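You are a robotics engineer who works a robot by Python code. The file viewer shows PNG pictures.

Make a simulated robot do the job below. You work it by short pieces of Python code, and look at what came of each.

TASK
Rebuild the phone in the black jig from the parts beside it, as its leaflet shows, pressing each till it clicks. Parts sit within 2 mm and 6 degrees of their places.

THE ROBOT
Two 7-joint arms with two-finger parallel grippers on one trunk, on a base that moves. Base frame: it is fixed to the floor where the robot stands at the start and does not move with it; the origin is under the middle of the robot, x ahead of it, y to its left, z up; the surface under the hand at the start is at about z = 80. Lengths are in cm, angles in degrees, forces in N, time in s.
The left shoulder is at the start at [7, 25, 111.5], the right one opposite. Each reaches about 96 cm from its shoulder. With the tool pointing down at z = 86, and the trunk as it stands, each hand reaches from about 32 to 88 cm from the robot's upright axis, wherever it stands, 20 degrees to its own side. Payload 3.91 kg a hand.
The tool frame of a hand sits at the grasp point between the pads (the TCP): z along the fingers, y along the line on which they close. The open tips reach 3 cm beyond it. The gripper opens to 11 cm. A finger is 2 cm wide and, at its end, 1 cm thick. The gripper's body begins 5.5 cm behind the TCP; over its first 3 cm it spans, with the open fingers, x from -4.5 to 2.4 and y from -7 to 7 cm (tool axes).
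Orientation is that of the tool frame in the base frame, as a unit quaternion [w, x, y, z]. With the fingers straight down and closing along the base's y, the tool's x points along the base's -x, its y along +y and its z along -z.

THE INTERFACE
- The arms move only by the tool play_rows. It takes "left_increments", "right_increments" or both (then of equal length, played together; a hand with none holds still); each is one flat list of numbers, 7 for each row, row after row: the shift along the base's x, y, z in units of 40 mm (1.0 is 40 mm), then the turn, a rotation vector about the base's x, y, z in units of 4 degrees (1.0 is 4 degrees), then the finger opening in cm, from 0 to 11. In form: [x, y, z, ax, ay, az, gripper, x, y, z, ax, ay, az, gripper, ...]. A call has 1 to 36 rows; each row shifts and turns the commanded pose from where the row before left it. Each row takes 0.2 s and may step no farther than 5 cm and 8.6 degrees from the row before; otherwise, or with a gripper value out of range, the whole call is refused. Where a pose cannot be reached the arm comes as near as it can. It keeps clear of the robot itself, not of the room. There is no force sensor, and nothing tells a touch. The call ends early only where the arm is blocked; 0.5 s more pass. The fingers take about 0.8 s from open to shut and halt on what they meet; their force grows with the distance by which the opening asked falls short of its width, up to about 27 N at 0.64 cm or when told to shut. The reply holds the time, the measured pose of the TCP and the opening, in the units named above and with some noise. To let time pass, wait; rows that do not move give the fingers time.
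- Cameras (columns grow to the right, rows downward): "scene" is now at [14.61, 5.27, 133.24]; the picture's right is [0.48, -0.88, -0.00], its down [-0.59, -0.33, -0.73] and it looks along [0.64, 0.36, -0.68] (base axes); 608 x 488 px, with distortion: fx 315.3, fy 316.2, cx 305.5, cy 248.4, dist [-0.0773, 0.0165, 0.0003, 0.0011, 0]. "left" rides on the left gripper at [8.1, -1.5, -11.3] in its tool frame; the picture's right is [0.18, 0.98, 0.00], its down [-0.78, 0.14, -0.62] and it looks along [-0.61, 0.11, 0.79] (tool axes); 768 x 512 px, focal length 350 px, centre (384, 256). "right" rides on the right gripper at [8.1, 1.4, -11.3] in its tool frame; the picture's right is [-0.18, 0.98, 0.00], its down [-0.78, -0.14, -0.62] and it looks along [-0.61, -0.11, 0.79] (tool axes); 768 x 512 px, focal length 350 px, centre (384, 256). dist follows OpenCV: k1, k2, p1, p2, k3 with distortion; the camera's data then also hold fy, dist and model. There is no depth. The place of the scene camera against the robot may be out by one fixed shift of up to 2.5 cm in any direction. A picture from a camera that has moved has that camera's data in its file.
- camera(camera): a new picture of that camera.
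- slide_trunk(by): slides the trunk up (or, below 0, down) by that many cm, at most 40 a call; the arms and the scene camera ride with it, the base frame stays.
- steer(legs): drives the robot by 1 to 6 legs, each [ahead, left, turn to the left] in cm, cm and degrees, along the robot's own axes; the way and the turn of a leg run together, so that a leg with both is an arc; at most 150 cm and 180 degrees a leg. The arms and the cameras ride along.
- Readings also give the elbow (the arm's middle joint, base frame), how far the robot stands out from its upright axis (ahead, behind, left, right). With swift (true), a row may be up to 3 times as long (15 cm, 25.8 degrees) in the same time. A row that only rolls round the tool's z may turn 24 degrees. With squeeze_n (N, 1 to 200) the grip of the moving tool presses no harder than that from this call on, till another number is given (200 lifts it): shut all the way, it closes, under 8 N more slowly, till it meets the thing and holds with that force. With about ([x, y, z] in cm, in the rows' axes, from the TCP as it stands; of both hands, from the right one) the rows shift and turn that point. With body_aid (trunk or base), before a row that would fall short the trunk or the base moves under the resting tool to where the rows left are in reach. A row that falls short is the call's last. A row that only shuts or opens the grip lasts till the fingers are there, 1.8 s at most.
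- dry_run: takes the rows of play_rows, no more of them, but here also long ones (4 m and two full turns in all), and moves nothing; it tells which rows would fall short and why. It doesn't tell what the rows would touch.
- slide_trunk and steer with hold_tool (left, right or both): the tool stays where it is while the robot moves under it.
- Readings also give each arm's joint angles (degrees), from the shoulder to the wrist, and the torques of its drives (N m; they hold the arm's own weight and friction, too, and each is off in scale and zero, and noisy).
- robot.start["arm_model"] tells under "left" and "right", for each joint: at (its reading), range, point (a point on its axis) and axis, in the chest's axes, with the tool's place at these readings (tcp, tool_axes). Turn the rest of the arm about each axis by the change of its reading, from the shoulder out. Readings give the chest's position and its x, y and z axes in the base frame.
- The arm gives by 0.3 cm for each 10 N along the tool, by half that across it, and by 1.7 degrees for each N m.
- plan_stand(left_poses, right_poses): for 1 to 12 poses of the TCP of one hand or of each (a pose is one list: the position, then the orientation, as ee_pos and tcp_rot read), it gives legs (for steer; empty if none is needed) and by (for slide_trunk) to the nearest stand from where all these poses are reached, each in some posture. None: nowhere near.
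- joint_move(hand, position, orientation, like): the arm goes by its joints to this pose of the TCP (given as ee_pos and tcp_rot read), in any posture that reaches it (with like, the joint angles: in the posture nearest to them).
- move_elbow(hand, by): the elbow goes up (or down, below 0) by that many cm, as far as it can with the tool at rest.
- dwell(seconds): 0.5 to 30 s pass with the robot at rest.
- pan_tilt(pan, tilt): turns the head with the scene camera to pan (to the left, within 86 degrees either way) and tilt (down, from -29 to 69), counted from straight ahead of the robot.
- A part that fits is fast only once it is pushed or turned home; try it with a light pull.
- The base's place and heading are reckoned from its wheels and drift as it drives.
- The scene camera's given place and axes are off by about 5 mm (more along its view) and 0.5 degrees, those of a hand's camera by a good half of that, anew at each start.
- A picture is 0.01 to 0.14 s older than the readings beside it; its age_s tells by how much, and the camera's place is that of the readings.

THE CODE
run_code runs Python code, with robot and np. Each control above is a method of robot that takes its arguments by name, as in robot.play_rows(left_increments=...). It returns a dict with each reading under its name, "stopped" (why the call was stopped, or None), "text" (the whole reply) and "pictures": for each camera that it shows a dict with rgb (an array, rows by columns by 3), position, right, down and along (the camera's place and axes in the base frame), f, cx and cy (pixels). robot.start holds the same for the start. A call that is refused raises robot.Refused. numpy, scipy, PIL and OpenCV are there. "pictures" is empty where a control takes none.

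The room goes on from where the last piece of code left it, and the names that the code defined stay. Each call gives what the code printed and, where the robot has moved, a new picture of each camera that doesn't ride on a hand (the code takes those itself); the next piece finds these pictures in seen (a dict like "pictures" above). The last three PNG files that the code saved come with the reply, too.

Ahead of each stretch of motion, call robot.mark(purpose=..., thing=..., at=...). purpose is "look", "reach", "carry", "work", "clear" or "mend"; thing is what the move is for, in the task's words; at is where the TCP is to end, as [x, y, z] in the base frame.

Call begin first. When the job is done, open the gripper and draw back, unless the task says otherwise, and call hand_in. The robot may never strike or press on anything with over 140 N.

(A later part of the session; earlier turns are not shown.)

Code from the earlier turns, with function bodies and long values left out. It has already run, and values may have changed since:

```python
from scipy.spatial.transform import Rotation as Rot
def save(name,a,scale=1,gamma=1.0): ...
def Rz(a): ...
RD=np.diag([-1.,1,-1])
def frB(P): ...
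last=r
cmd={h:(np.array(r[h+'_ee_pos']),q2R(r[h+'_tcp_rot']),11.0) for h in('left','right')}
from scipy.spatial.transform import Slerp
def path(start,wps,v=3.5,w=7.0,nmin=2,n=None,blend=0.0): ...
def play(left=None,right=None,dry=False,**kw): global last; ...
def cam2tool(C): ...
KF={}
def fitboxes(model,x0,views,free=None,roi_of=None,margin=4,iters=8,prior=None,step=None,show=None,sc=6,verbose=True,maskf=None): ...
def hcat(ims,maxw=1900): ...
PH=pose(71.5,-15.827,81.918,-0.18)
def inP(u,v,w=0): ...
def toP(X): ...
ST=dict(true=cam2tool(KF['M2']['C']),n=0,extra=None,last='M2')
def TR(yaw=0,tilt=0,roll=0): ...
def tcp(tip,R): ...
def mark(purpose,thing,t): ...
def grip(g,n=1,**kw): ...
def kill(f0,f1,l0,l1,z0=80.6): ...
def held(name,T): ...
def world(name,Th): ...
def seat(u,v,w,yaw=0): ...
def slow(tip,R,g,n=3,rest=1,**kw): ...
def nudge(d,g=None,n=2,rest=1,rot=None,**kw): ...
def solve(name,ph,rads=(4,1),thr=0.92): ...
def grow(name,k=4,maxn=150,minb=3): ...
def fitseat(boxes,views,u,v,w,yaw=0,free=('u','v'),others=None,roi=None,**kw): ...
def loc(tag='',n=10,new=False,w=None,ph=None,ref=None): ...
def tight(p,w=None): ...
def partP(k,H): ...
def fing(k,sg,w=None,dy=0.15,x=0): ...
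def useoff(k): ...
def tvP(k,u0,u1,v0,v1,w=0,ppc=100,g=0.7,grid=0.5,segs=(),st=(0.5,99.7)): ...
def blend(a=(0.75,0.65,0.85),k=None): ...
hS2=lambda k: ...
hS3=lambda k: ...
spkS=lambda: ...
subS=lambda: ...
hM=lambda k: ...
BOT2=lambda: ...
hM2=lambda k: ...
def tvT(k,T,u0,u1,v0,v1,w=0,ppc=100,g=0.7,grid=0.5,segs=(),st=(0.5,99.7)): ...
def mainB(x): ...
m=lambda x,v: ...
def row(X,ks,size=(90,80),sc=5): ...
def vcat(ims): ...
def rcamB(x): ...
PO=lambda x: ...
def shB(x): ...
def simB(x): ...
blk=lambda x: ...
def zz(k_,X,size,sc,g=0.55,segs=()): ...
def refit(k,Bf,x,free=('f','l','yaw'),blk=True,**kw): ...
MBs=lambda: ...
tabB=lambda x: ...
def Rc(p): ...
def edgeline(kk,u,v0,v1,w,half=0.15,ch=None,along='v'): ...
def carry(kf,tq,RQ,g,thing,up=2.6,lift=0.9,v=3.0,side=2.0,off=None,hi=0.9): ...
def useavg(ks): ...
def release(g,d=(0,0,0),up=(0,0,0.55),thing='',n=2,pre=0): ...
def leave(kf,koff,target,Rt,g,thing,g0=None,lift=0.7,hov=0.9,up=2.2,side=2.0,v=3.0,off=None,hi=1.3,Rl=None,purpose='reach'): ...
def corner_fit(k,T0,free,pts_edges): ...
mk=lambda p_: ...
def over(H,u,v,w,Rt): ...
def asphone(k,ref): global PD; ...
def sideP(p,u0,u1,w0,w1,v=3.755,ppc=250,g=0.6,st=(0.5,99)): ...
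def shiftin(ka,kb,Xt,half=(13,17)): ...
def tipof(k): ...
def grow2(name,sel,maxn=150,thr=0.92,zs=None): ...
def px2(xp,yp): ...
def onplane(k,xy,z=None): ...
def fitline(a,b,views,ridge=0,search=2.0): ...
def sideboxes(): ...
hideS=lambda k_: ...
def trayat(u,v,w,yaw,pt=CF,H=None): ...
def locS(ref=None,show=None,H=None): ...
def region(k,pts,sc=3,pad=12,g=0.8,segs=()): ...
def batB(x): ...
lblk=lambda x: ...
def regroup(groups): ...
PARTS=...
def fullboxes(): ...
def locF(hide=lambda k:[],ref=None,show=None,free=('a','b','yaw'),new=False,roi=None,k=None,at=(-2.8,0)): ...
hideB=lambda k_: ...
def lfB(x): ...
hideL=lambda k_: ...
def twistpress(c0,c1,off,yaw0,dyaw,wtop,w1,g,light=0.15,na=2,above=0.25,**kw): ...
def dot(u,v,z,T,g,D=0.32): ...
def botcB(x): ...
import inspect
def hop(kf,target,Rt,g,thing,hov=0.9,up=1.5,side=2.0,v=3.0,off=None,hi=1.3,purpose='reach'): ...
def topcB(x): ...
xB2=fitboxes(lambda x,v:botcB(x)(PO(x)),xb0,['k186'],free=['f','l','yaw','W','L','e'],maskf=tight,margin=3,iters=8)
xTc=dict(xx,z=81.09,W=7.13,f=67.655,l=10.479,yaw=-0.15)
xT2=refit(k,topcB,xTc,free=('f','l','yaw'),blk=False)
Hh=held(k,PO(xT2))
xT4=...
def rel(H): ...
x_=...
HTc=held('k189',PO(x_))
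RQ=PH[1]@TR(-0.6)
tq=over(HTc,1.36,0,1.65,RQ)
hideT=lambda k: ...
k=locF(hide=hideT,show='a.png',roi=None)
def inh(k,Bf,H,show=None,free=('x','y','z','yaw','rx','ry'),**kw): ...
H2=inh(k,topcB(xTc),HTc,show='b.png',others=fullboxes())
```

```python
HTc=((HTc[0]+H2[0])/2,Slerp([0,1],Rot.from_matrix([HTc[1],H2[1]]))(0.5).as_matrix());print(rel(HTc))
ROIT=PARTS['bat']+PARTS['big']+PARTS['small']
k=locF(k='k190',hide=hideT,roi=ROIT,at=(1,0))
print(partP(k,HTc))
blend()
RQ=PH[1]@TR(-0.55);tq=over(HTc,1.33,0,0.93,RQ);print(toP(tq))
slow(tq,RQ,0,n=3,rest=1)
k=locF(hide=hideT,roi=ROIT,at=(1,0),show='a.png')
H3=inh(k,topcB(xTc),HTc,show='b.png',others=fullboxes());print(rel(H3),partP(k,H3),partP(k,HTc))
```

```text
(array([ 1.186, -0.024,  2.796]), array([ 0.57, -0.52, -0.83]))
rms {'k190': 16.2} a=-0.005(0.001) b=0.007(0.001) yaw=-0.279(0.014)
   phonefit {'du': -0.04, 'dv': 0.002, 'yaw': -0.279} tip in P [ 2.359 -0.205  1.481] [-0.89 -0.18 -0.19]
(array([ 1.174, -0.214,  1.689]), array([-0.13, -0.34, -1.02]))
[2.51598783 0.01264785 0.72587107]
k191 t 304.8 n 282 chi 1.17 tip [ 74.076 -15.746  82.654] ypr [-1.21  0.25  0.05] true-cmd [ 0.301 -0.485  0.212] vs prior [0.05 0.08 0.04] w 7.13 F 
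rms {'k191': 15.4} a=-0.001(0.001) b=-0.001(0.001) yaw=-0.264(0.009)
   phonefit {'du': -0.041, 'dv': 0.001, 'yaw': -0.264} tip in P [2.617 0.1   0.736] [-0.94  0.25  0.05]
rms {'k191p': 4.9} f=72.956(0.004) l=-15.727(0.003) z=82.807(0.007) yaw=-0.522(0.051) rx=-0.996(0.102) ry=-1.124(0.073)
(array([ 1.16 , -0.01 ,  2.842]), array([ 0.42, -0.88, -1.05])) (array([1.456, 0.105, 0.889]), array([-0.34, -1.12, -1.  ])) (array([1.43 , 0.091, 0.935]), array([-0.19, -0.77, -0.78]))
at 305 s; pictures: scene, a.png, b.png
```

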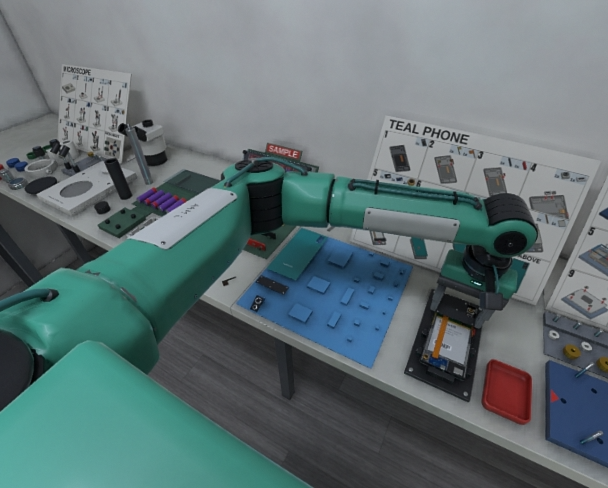

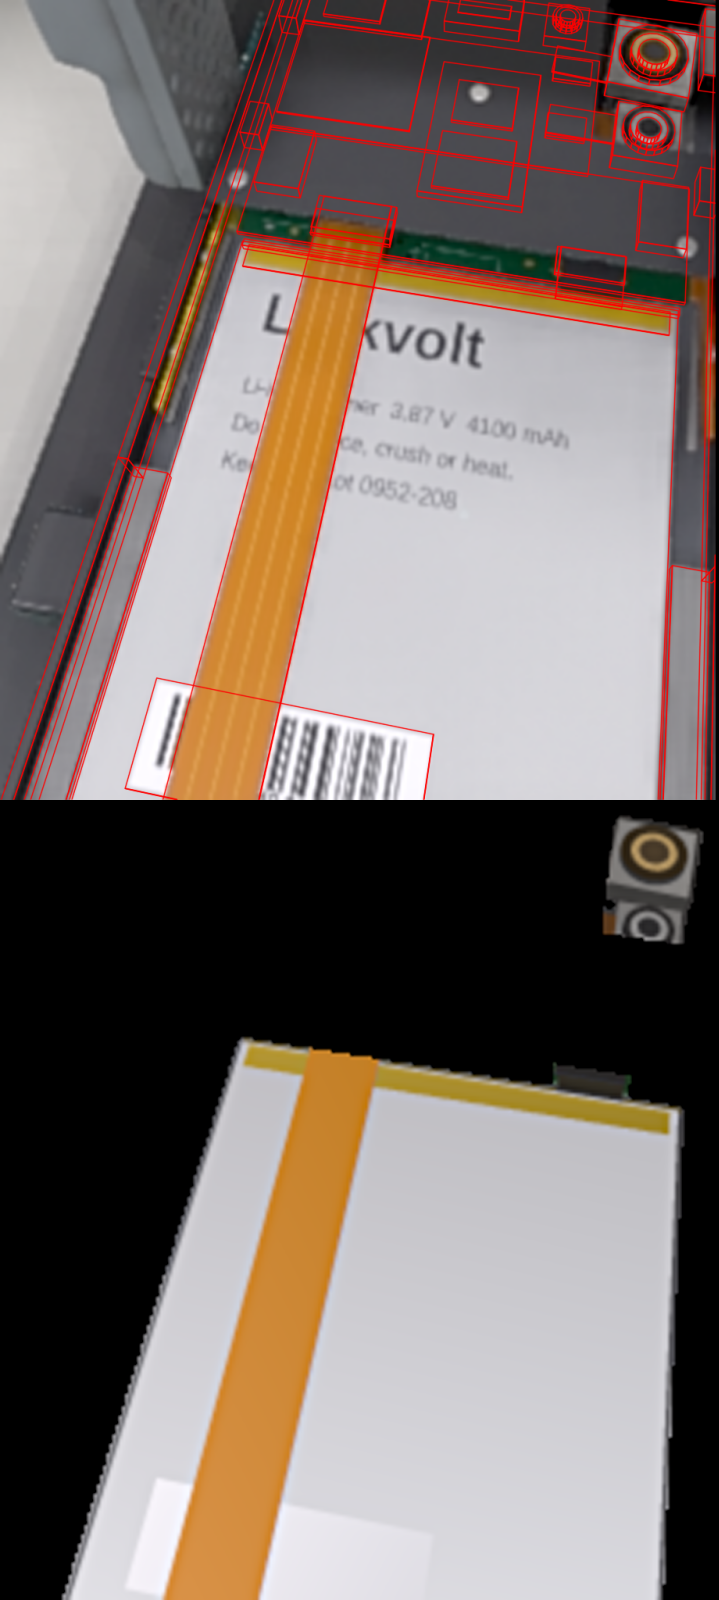

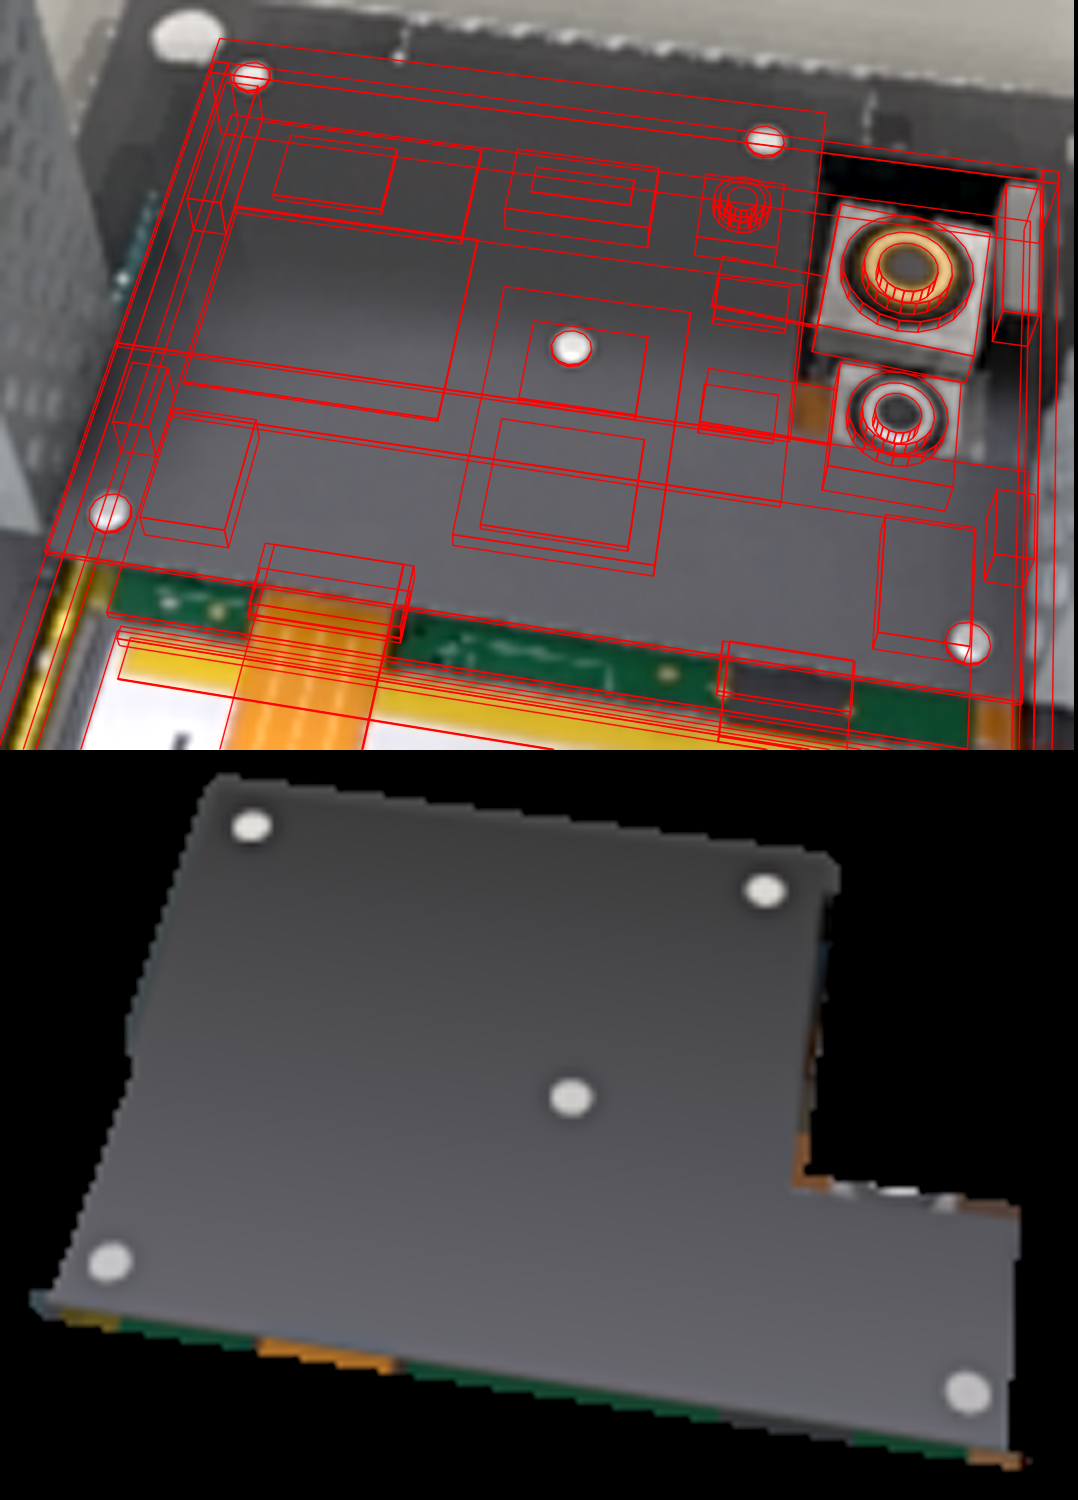

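```python
nudge((-0.10,-0.09,-0.07),n=1,rest=1,rot=Rz(0.2))
k=locF(hide=hideT,roi=ROIT,at=(1,0))
print(partP(k,HTc),fing(k,1,dy=0.1),fing(k,-1,dy=0.1))
```

```text
k192 t 305.3 n 286 chi 1.22 tip [ 74.038 -15.773  82.553] ypr [-0.7   0.16  0.1 ] true-cmd [ 0.367 -0.424  0.18 ] vs prior [0.05 0.09 0.03] w 7.13 F 
rms {'k192': 14.9} a=-0.000(0.001) b=-0.000(0.001) yaw=-0.269(0.009)
   phonefit {'du': -0.041, 'dv': 0.001, 'yaw': -0.269} tip in P [2.579 0.073 0.635] [-0.43  0.16  0.1 ]
(array([1.392, 0.054, 0.835]), array([ 0.33, -0.68, -0.73])) [2.594 3.738 0.641] [ 2.563 -3.592  0.628]
at 305 s; pictures: scene
```

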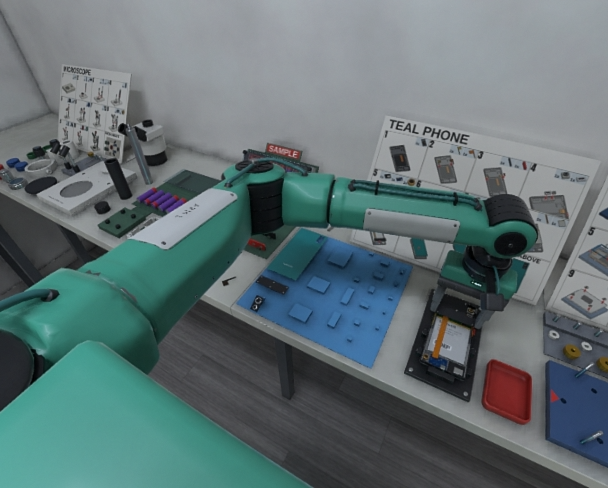

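```python
nudge((-0.05,-0.07,0.01),n=1,rest=1,rot=Rz(-0.1))
k=locF(hide=hideT,roi=ROIT,at=(1,0))
H3=inh(k,topcB(xTc),HTc,others=fullboxes())
print(partP(k,HTc),partP(k,H3),fing(k,1,dy=0.1),fing(k,-1,dy=0.1))
```

```text
k193 t 305.8 n 293 chi 1.18 tip [ 74.002 -15.814  82.541] ypr [-0.7   0.18  0.1 ] true-cmd [ 0.38  -0.395  0.158] vs prior [0.05 0.08 0.03] w 7.13 F 
rms {'k193': 15.2} a=-0.001(0.001) b=-0.001(0.001) yaw=-0.251(0.008)
   phonefit {'du': -0.042, 'dv': 0.0, 'yaw': -0.251} tip in P [2.544 0.032 0.623] [-0.45  0.18  0.1 ]
rms {'k193p': 4.7} f=72.878(0.004) l=-15.810(0.003) z=82.708(0.008) yaw=0.033(0.052) rx=-0.866(0.101) ry=-0.955(0.079)
(array([1.357, 0.013, 0.823]), array([ 0.3 , -0.7 , -0.73])) (array([1.378, 0.022, 0.79 ]), array([ 0.21, -0.95, -0.87])) [2.561 3.697 0.63 ] [ 2.527 -3.633  0.616]
at 306 s; pictures: scene
```

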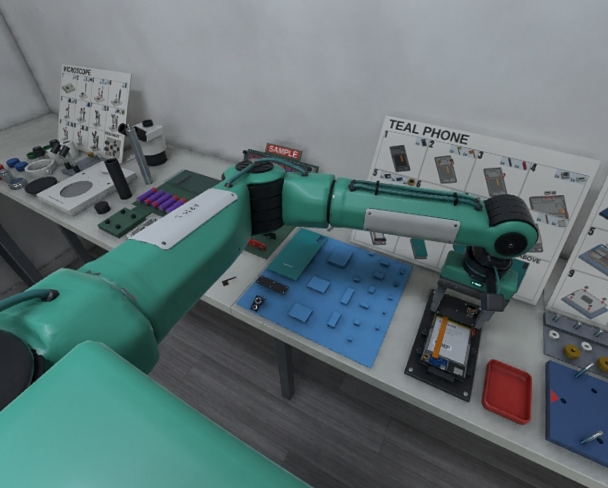

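```python
def letgo(g,d=(0,0,0),up=(0,0,0.55),thing='',n=2,hold=2):
    c=cmd['left'];p_=c[0]+frB(np.array(d,float))
    mark('clear',thing,cam2tool(KF[ST['last'].rstrip('p')]['C'])[0]+np.array(up))
    return play([(p_,c[1],g)]*hold+path((p_,c[1],g),[(p_+frB(np.array(up,float)),c[1],g)],n=n))
letgo(7.65,d=(-0.02,-0.025,0),up=(0,0,0.6),thing='top cover (step 9)')
hideT2=lambda k:topcB(xTc)(seat(1.36,0,0.6))
k=locF(hide=hideT2,roi=ROIT,at=(1,0))
xs=fitseat(topcB(xTc),[k],1.36,0,0.57,0,free=('u','v','yaw'),others=fullboxes(),maskf=tight,margin=2,show='a.png')
xs2=fitseat(topcB(xTc),[k],xs['u'],xs['v'],0.57,xs['yaw'],free=('u','v','w','yaw','rx','ry'),others=fullboxes(),maskf=tight,margin=2)
save('b.png',region(k,[inP(0,4.5,.5),inP(0,-4.5,.5),inP(7.2,4.5,.5),inP(7.2,-4.5,.5)],6))
```

```text
k194 t 307.1 n 295 chi 1.14 tip [ 73.988 -15.89   83.132] ypr [-0.68  0.14  0.19] true-cmd [ 0.388 -0.45   0.15 ] vs prior [-0.04  0.12  0.02] w 7.66 F 
rms {'k194': 15.1} a=0.004(0.001) b=-0.003(0.001) yaw=-0.251(0.008)
   phonefit {'du': -0.039, 'dv': -0.003, 'yaw': -0.251} tip in P [ 2.527 -0.041  1.214] [-0.43  0.14  0.19]
rms {'k194p': 4.4} u=1.422(0.001) v=-0.019(0.002) yaw=0.511(0.023)
rms {'k194p': 4.4} u=1.422(0.003) v=-0.020(0.002) w=0.564(0.006) yaw=0.513(0.041) rx=0.021(0.083) ry=-0.291(0.058)
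at 307 s; pictures: scene, a.png, b.png
```

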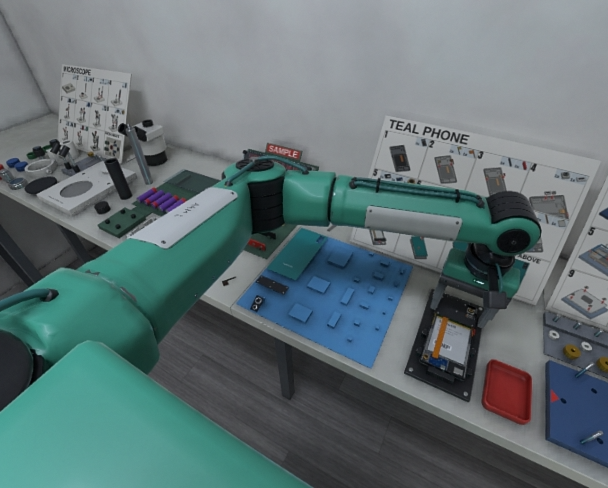

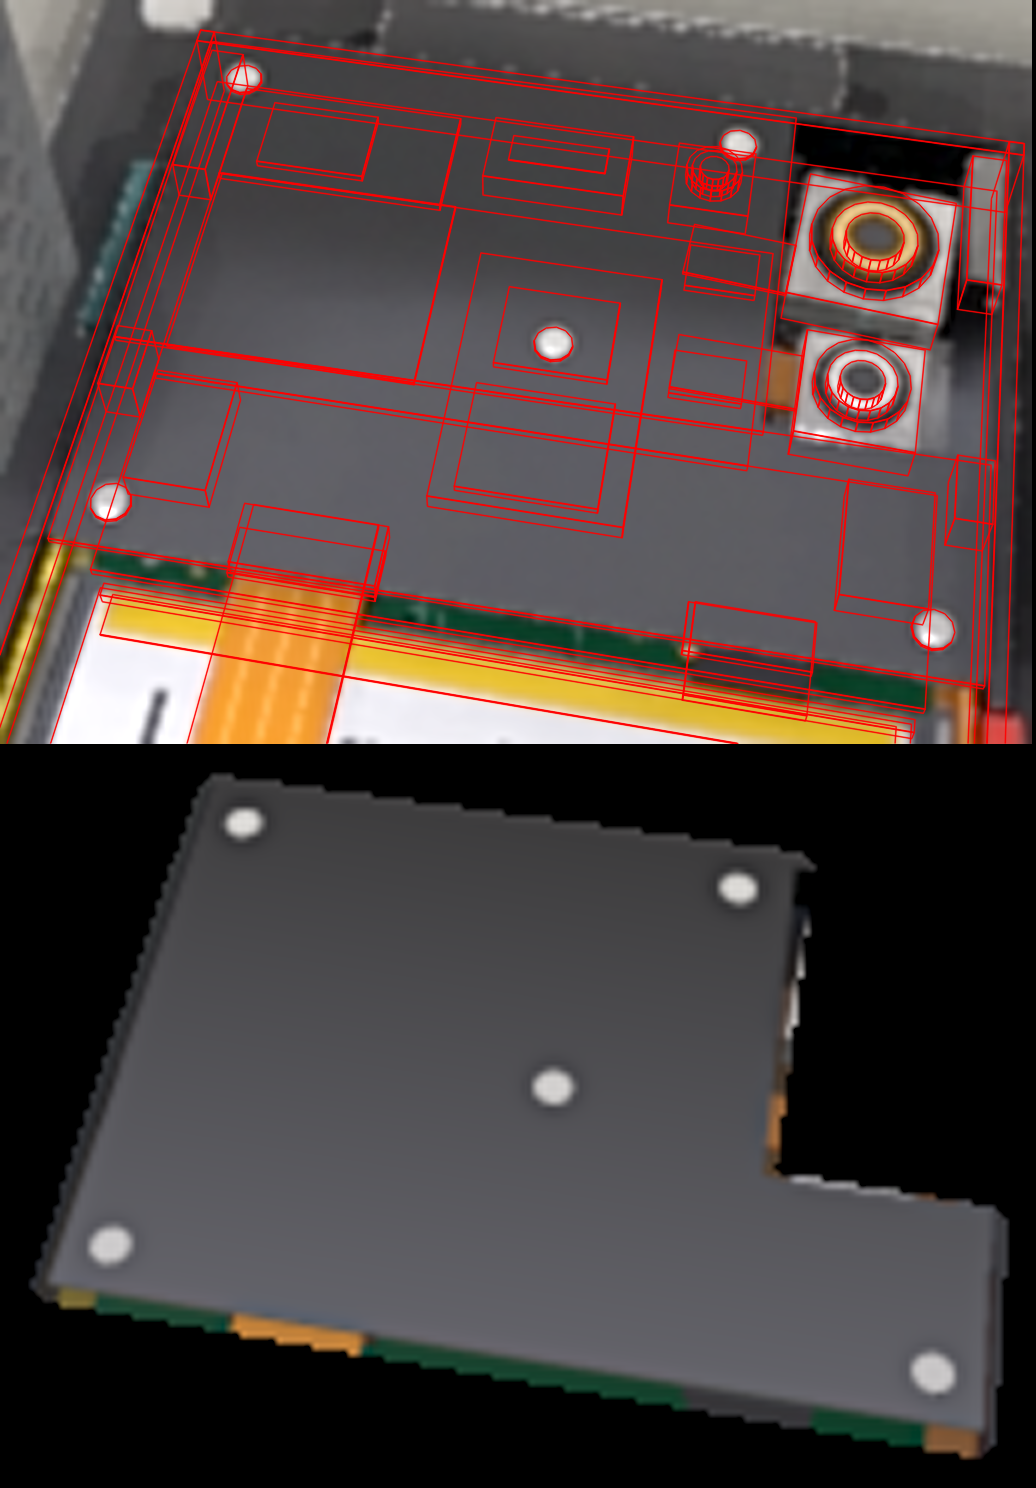

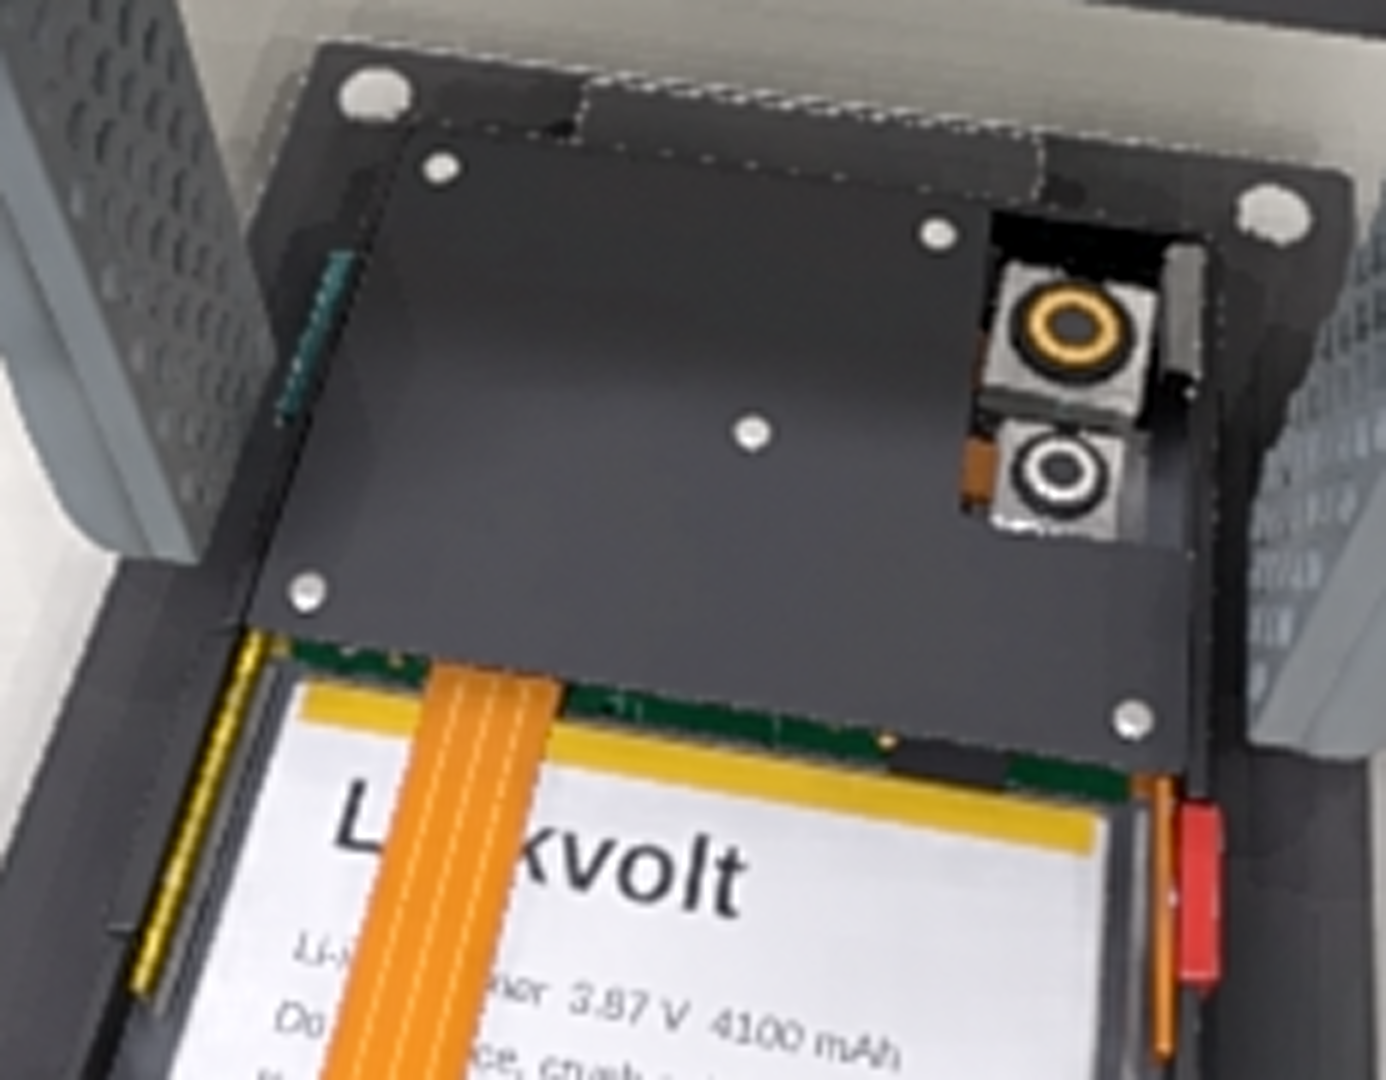

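```python
mark('work','top cover (step 9)',tcp(inP(3.7,0.3,0.52),TR(0)))
twistpress((3.8,0.3),(3.67,0.3),(0,0),0.0,-0.4,0.63,0.03,0.1,light=0.15,na=4,above=0.3)
k=locF(hide=hideT2,roi=ROIT,at=(1,0),ref='k194')
xs2=fitseat(topcB(xTc),[k],1.38,0,0.48,0.2,free=('u','v','w','yaw','rx','ry'),others=fullboxes(),maskf=tight,margin=2)
xs=fitseat(topcB(xTc),[k],1.38,0,0.47,0.2,free=('u','v','yaw'),others=fullboxes(),maskf=tight,margin=2,show='a.png')
save('b.png',region(k,[inP(0,4.5,.5),inP(0,-4.5,.5),inP(7.2,4.5,.5),inP(7.2,-4.5,.5)],6))
```

```text
k195 t 309.4 n 268 chi 1.23 tip [ 75.171 -15.573  82.446] ypr [-1.16  0.22 -0.14] true-cmd [ 0.416 -0.463  0.648] vs prior [ 0.02 -0.   -0.01] w 0.01 F [ 1.9 -0.3 10.4]
rms {'k195': 11.3} a=-0.002(0.001) b=0.011(0.000) yaw=-0.234(0.007)
   phonefit {'du': -0.041, 'dv': 0.008, 'yaw': -0.234} tip in P [3.71  0.272 0.528] [-0.93  0.22 -0.14]
rms {'k195p': 5.1} u=1.403(0.003) v=-0.008(0.003) w=0.491(0.007) yaw=0.653(0.059) rx=0.007(0.124) ry=1.350(0.172)
rms {'k195p': 5.0} u=1.409(0.001) v=-0.012(0.002) yaw=0.591(0.026)
at 309 s; pictures: scene, a.png, b.png
```

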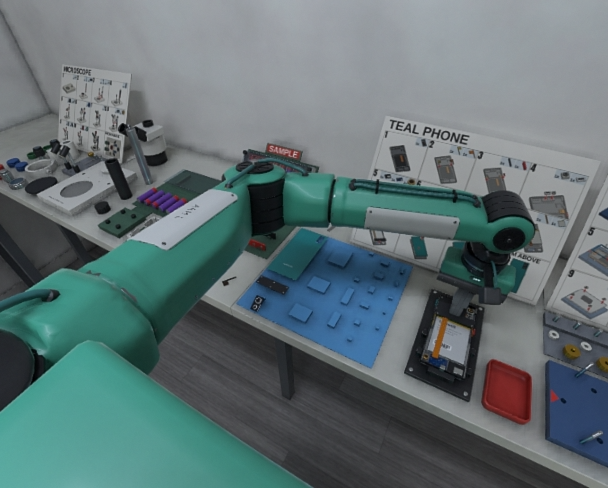

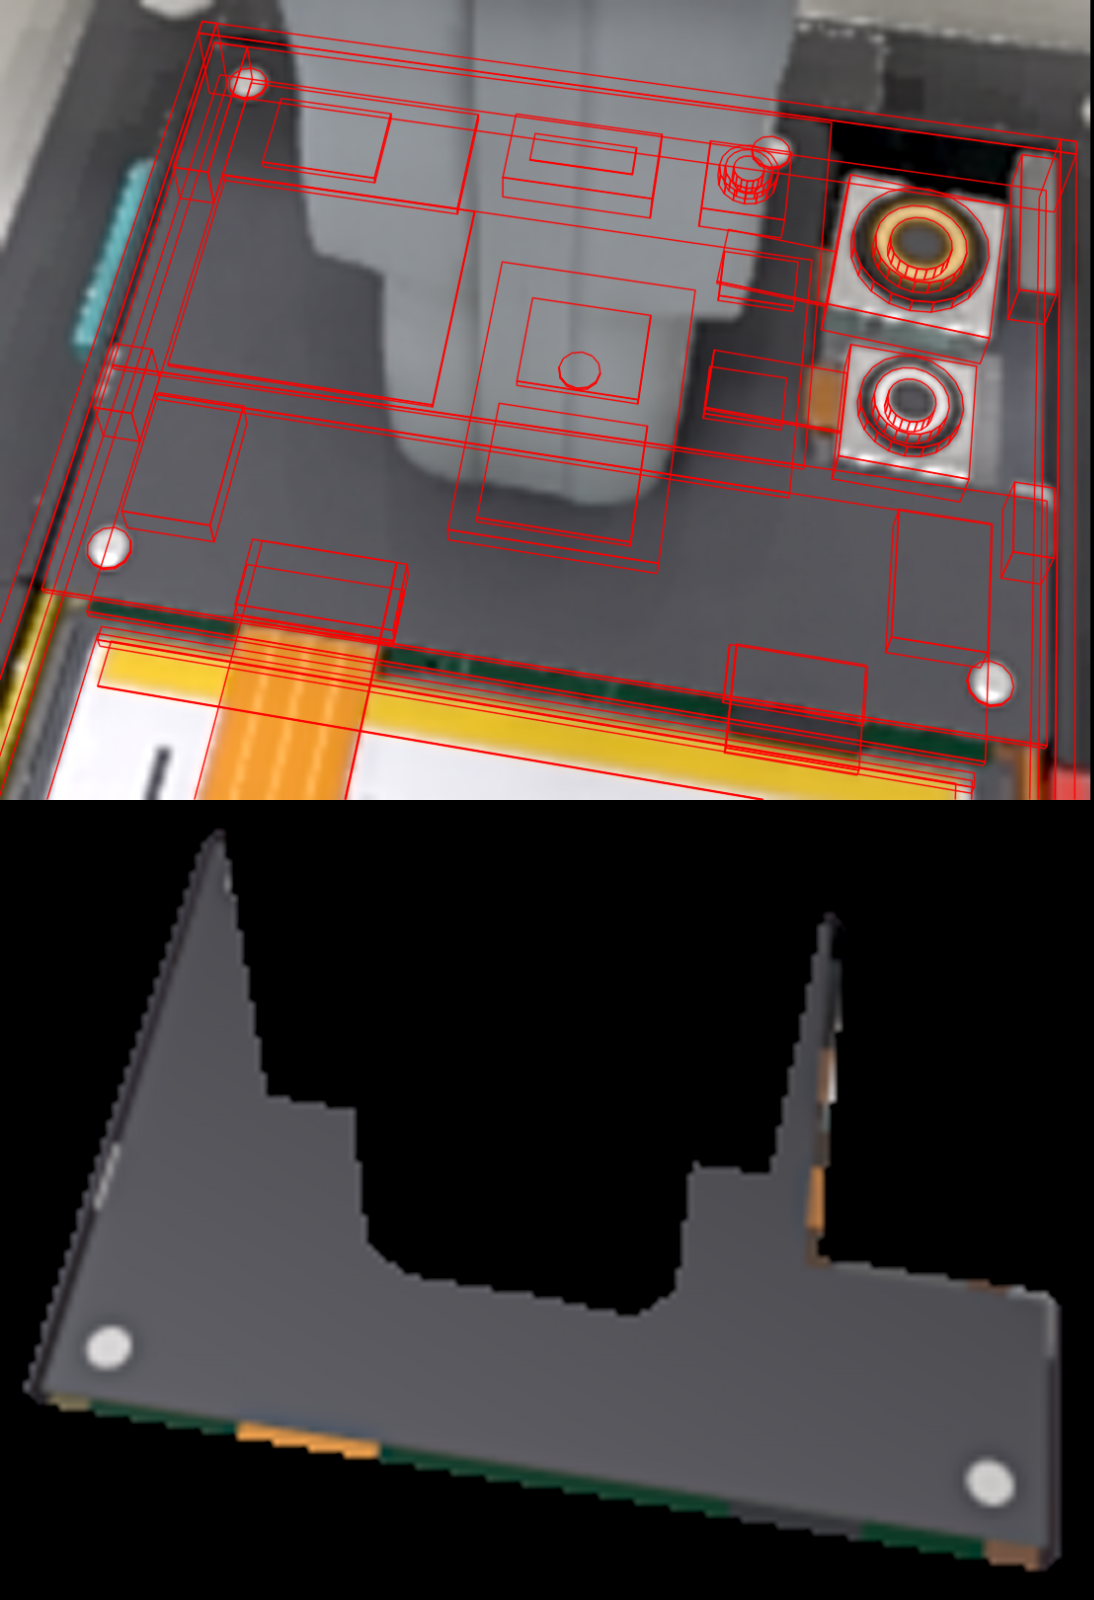

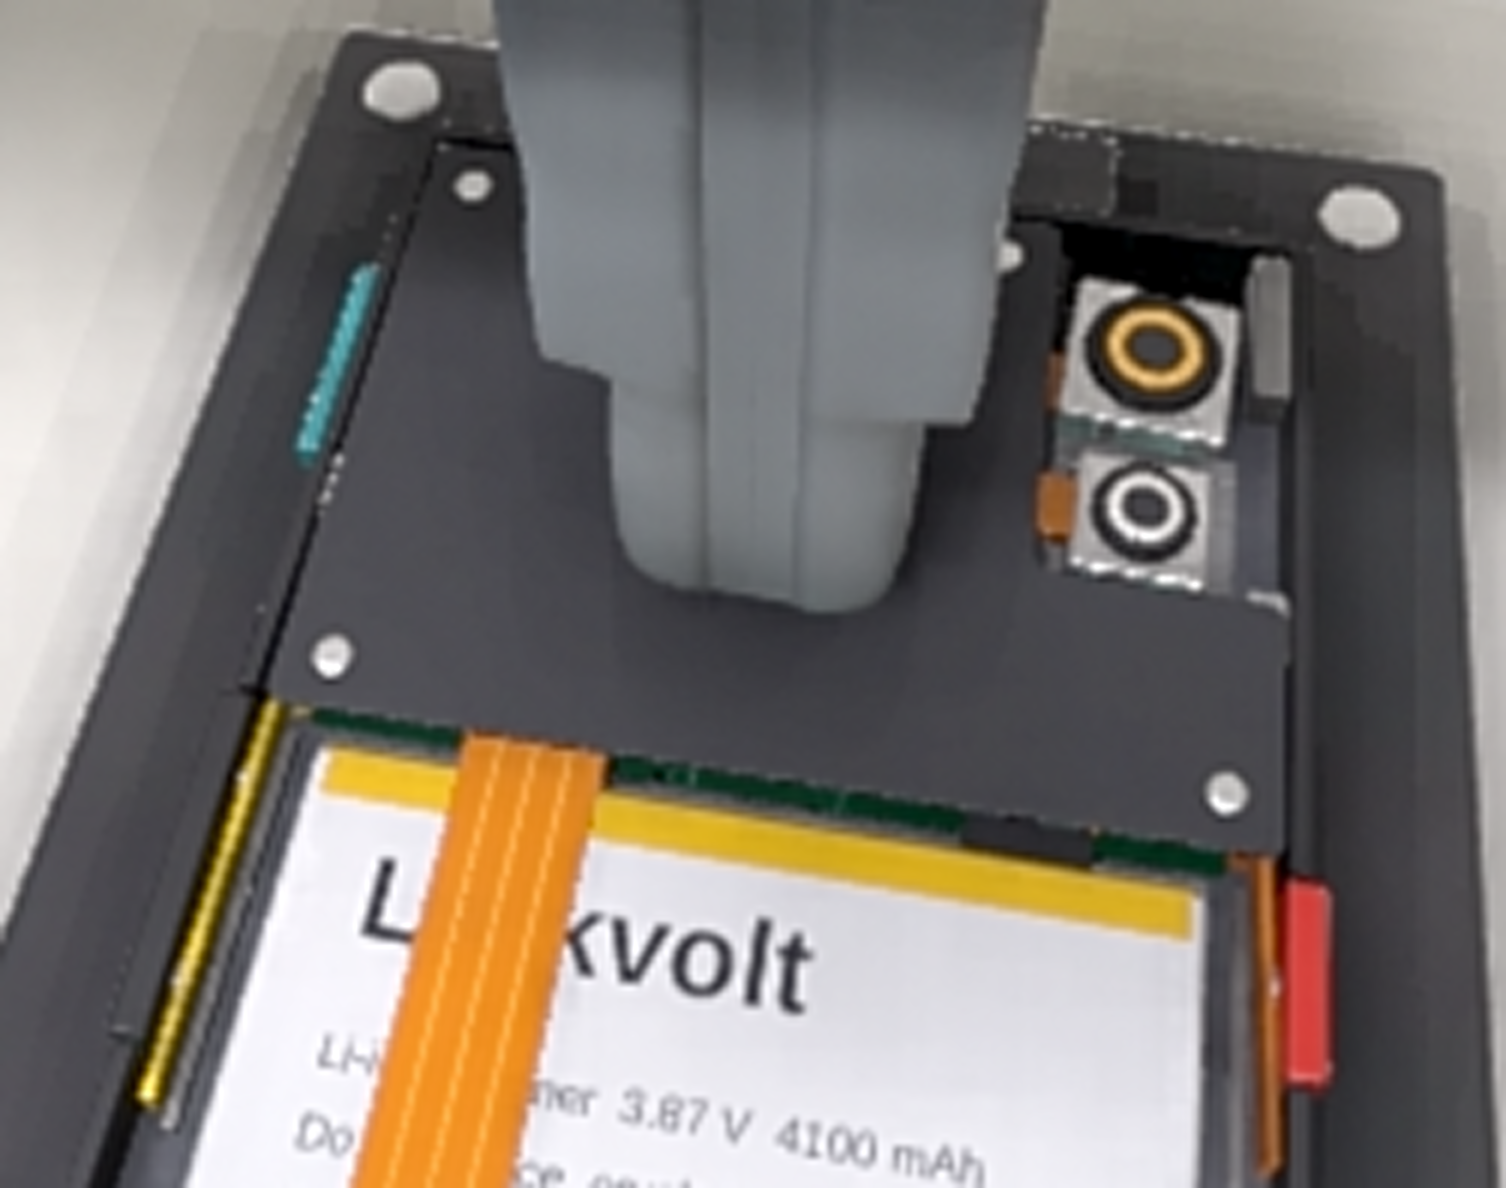

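```python
useoff('k194');t0=KF['k195']['tip'];R0=KF['k194']['R']
mark('clear','top cover (step 9)',tcp(t0+[-0.2,0.1,0.9],R0))
slow(t0+[-0.2,0.1,0.9],R0,2.0,n=2,rest=0,squeeze_n=200)
k=locF(hide=hideT2,roi=ROIT,at=(1,0),ref='k194')
xs2=fitseat(topcB(xTc),[k],1.40,0,0.48,0.5,free=('u','v','w','yaw','rx','ry'),others=fullboxes(),maskf=tight,margin=2)
xs3=fitseat(topcB(xTc),[k],1.40,0,0.48,0.5,free=('u','v','w','yaw'),others=fullboxes(),maskf=tight,margin=2)
xs=fitseat(topcB(xTc),[k],1.40,0,0.47,0.5,free=('u','v','yaw'),others=fullboxes(),maskf=tight,margin=2)
save('b.png',hcat([tvP(k_,0.5,7,-4.2,4.2,0.53,75) for k_ in('k194p','k195p',k)]))
```

```text
k196 t 310.2 n 290 chi 1.09 tip [ 74.893 -15.537  83.344] ypr [-1.14  0.23 -0.08] true-cmd [ 0.306 -0.5    0.148] vs prior [ 0.02 -0.01  0.  ] w 2.03 F [-0.3  0.1  0.5]
rms {'k196': 10.9} a=-0.003(0.001) b=0.042(0.001) yaw=0.065(0.010)
   phonefit {'du': -0.044, 'dv': 0.044, 'yaw': 0.065} tip in P [3.436 0.252 1.426] [-1.21  0.23 -0.08]
rms {'k196p': 4.1} u=1.401(0.003) v=-0.021(0.003) w=0.495(0.006) yaw=0.737(0.056) rx=0.682(0.129) ry=-0.117(0.098)
rms {'k196p': 4.1} u=1.397(0.003) v=-0.010(0.001) w=0.506(0.005) yaw=0.481(0.023)
rms {'k196p': 4.2} u=1.413(0.001) v=-0.009(0.001) yaw=0.496(0.024)
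at 310 s; pictures: scene, b.png
```

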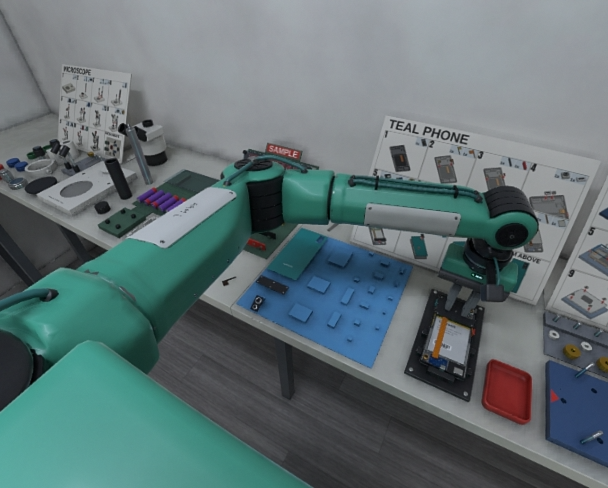

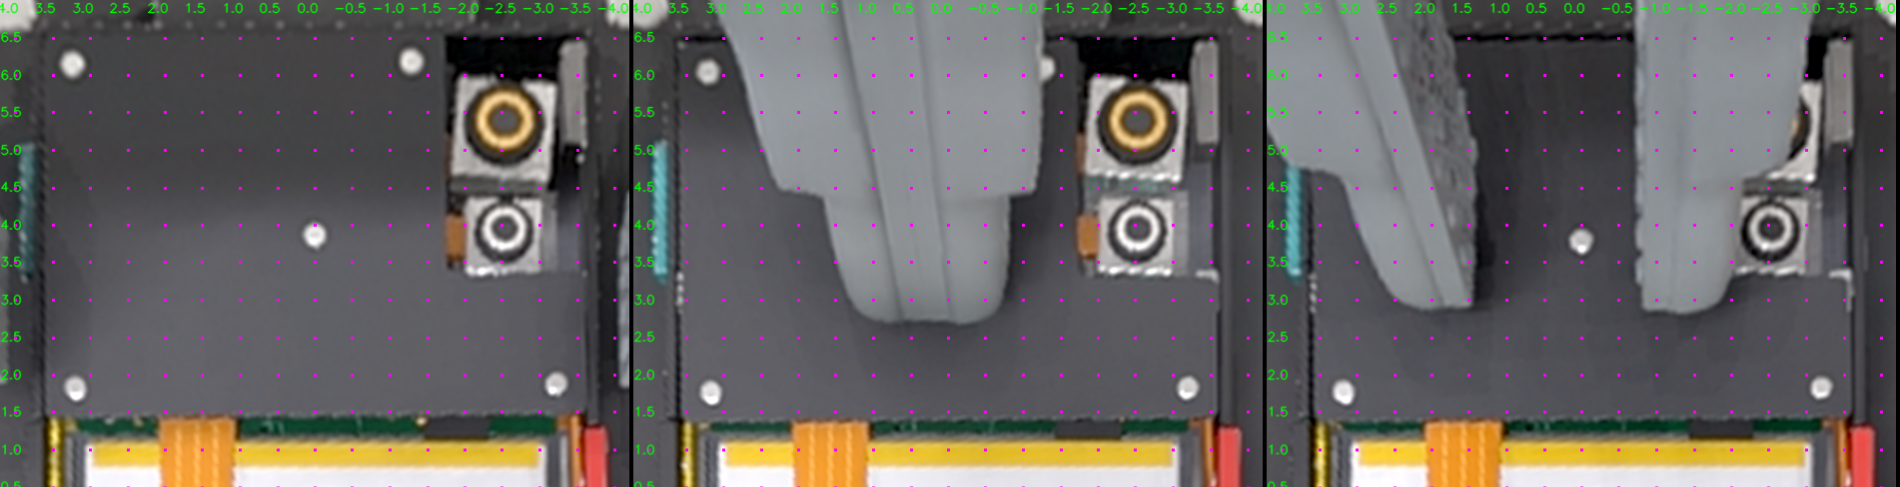

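```python
PARTS['topc']=topcB(xTc)(seat(1.41,-0.01,0.475,0.5))
xBc=dict(xB2,W=7.125)
Tb=PO(xBc);tB=Tb[0]+Tb[1]@[0,0,-0.18];RB=TR(-0.15)
print(tB)
hop('k196',tB,RB,7.85,'bottom cover (step 9)',off=['k186','k187','k188','k121','k122'])
k=loc()
save('a.png',KF[k]['rgb'][::-1,::-1],2,0.8)
xB3=refit(k,botcB,xBc,free=('f','l','yaw'),blk=False,show='b.png')
```

```text
[65.25399835 19.55194592 80.91      ]
k197 t 314.4 n 7 chi 0.64 tip [65.239 19.607 81.939] ypr [ 0.05 -0.5  -0.07] true-cmd [ 0.274 -0.552  0.283] vs prior [ 0.03 -0.15  0.04] w 7.86 F 
rms {'k197': 5.0} f=65.214(0.001) l=19.716(0.001) yaw=-0.113(0.023)
at 314 s; pictures: scene, a.png, b.png
```

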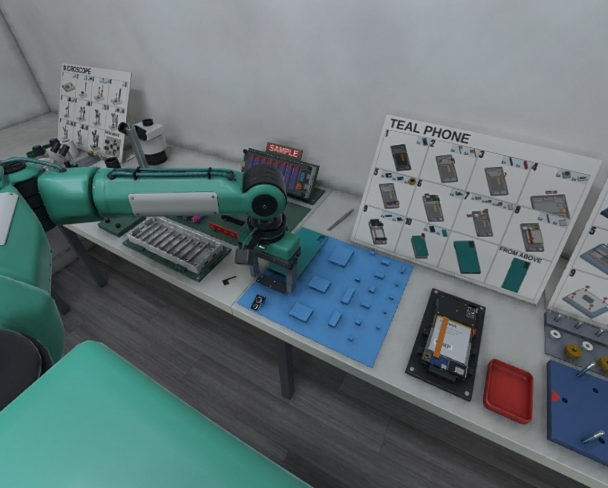

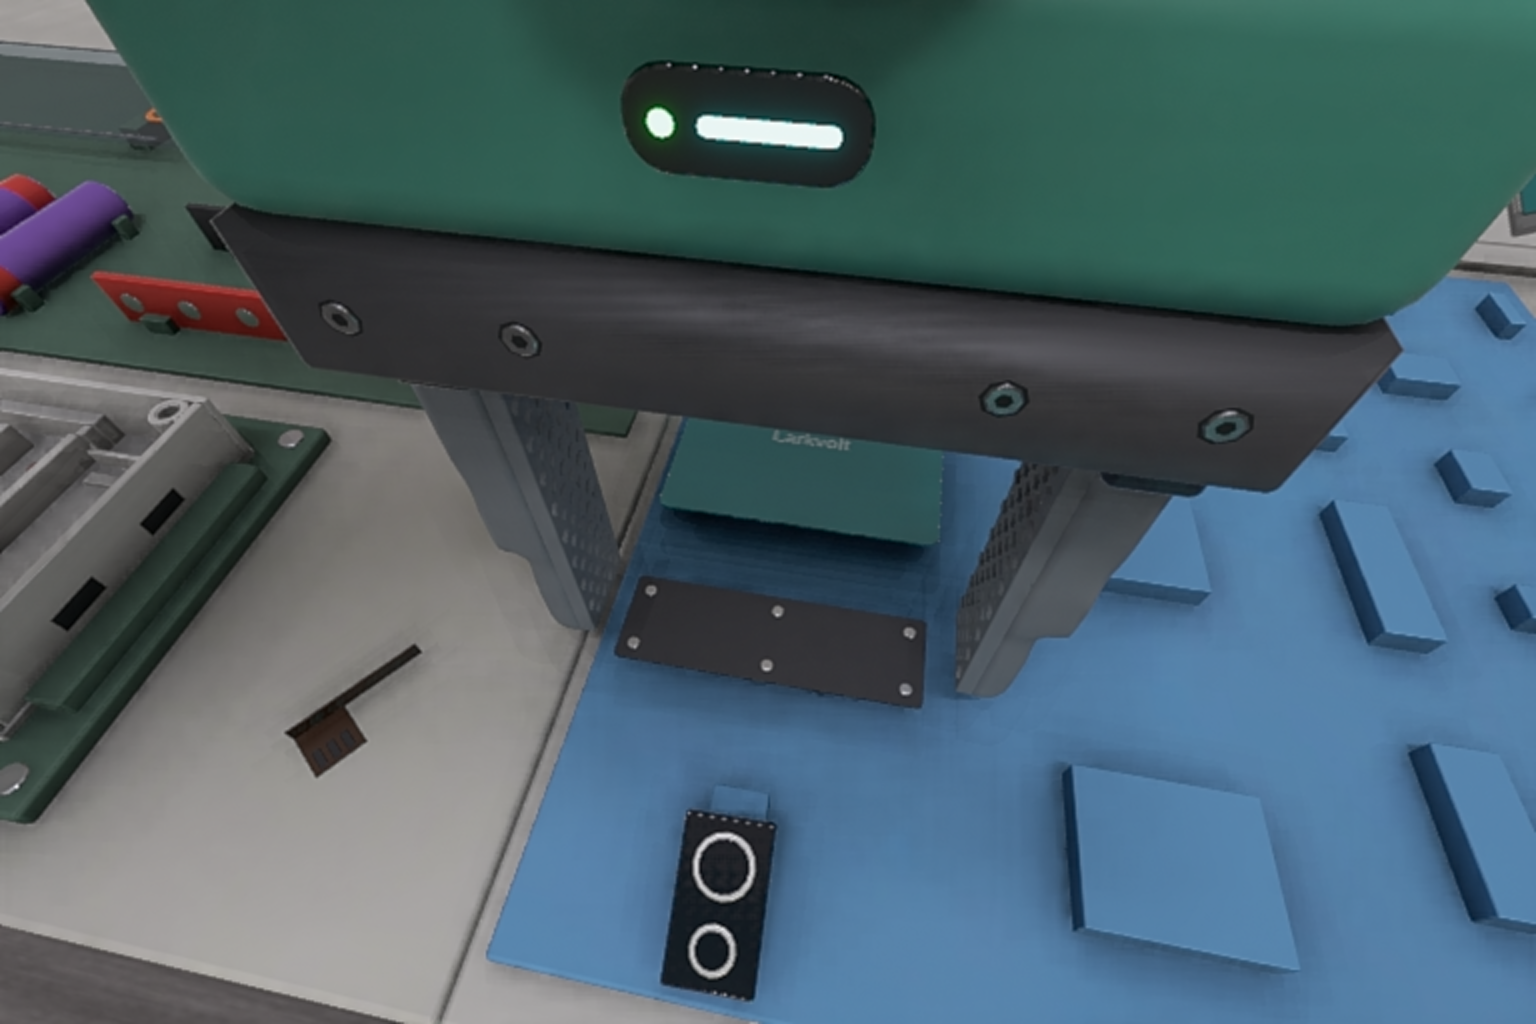

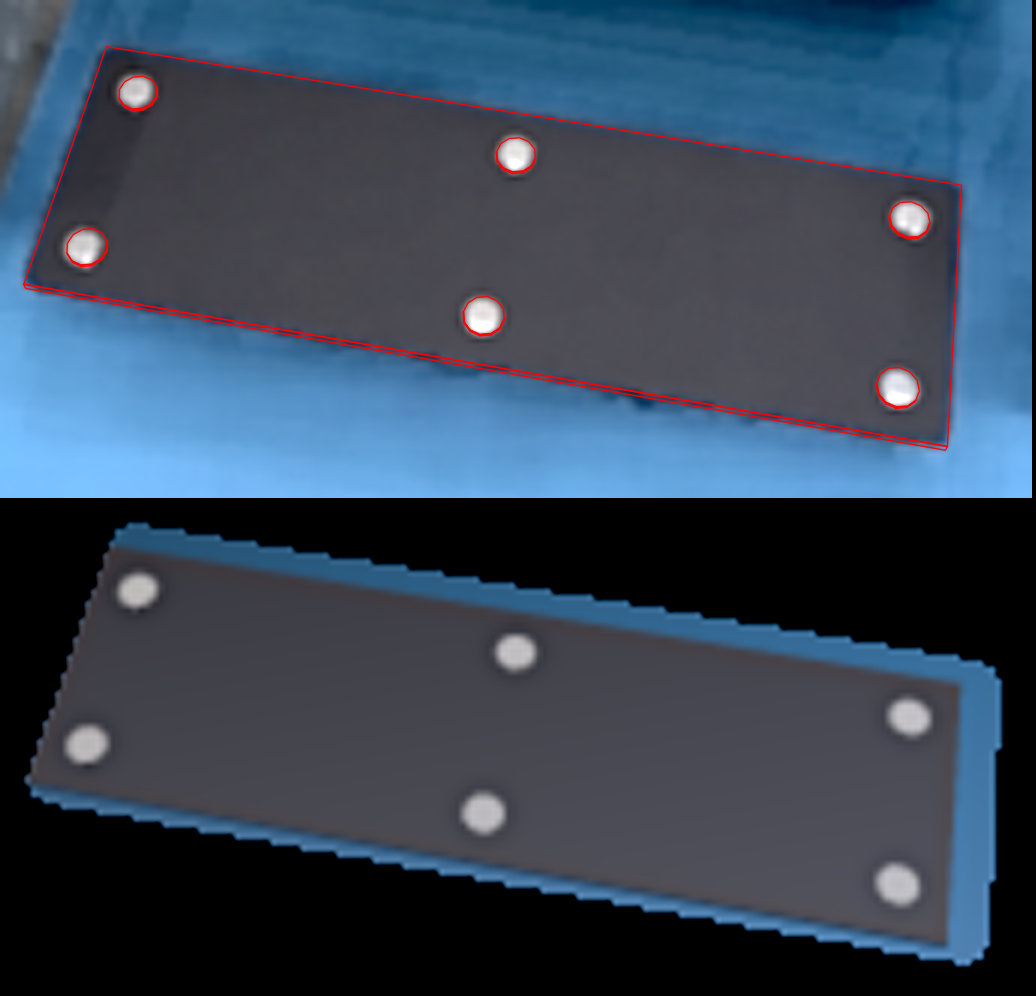

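```python
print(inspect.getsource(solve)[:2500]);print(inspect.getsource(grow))
x_=refit('k197',botcB,xB3,free=('f','l','z','yaw','rx','ry'),blk=False,iters=10);print(rel(held('k197',PO(x_))))
x_=refit('k197',botcB,xB3,free=('f','l','z','yaw','rx'),blk=False,iters=10);print(rel(held('k197',PO(x_))))
x_=refit('k197',botcB,xB3,free=('f','l','z','yaw'),blk=False,iters=10);print(rel(held('k197',PO(x_))))
```

```text
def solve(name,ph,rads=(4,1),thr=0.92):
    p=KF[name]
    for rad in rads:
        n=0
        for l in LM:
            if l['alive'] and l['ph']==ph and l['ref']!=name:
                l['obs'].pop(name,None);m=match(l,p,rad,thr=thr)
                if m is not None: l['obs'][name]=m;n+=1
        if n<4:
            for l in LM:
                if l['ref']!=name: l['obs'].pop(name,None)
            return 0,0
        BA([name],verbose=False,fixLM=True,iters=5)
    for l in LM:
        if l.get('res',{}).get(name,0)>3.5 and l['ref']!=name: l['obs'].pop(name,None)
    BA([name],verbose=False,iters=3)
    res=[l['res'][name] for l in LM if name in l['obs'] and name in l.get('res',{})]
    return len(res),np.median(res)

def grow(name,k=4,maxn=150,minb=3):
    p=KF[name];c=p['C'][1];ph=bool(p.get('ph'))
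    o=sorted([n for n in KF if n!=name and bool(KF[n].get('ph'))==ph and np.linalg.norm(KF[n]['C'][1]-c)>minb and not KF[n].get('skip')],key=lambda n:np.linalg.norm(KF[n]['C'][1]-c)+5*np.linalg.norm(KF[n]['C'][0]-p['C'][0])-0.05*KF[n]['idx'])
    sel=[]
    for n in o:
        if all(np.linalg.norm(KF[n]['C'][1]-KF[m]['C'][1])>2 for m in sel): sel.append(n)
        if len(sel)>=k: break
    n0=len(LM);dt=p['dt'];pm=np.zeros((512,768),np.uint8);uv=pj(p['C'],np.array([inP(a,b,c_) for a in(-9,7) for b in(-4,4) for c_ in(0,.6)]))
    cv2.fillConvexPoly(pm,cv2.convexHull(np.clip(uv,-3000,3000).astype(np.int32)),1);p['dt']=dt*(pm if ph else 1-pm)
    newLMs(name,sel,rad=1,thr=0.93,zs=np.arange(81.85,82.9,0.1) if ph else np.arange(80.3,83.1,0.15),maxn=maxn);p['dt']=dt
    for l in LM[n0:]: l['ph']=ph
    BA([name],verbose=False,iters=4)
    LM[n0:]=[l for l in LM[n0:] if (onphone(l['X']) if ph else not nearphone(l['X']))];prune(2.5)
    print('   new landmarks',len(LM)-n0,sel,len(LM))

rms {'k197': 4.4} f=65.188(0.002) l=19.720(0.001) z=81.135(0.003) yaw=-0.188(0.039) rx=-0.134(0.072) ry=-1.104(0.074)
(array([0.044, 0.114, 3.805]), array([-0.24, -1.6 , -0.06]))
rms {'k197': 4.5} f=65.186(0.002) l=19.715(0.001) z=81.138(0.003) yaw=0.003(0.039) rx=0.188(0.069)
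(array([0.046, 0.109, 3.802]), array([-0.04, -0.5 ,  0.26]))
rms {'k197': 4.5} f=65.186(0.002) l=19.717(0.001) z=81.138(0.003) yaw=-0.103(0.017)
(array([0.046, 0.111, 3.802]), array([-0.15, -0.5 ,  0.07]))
at 314 s; pictures: none, as the robot has not moved
```

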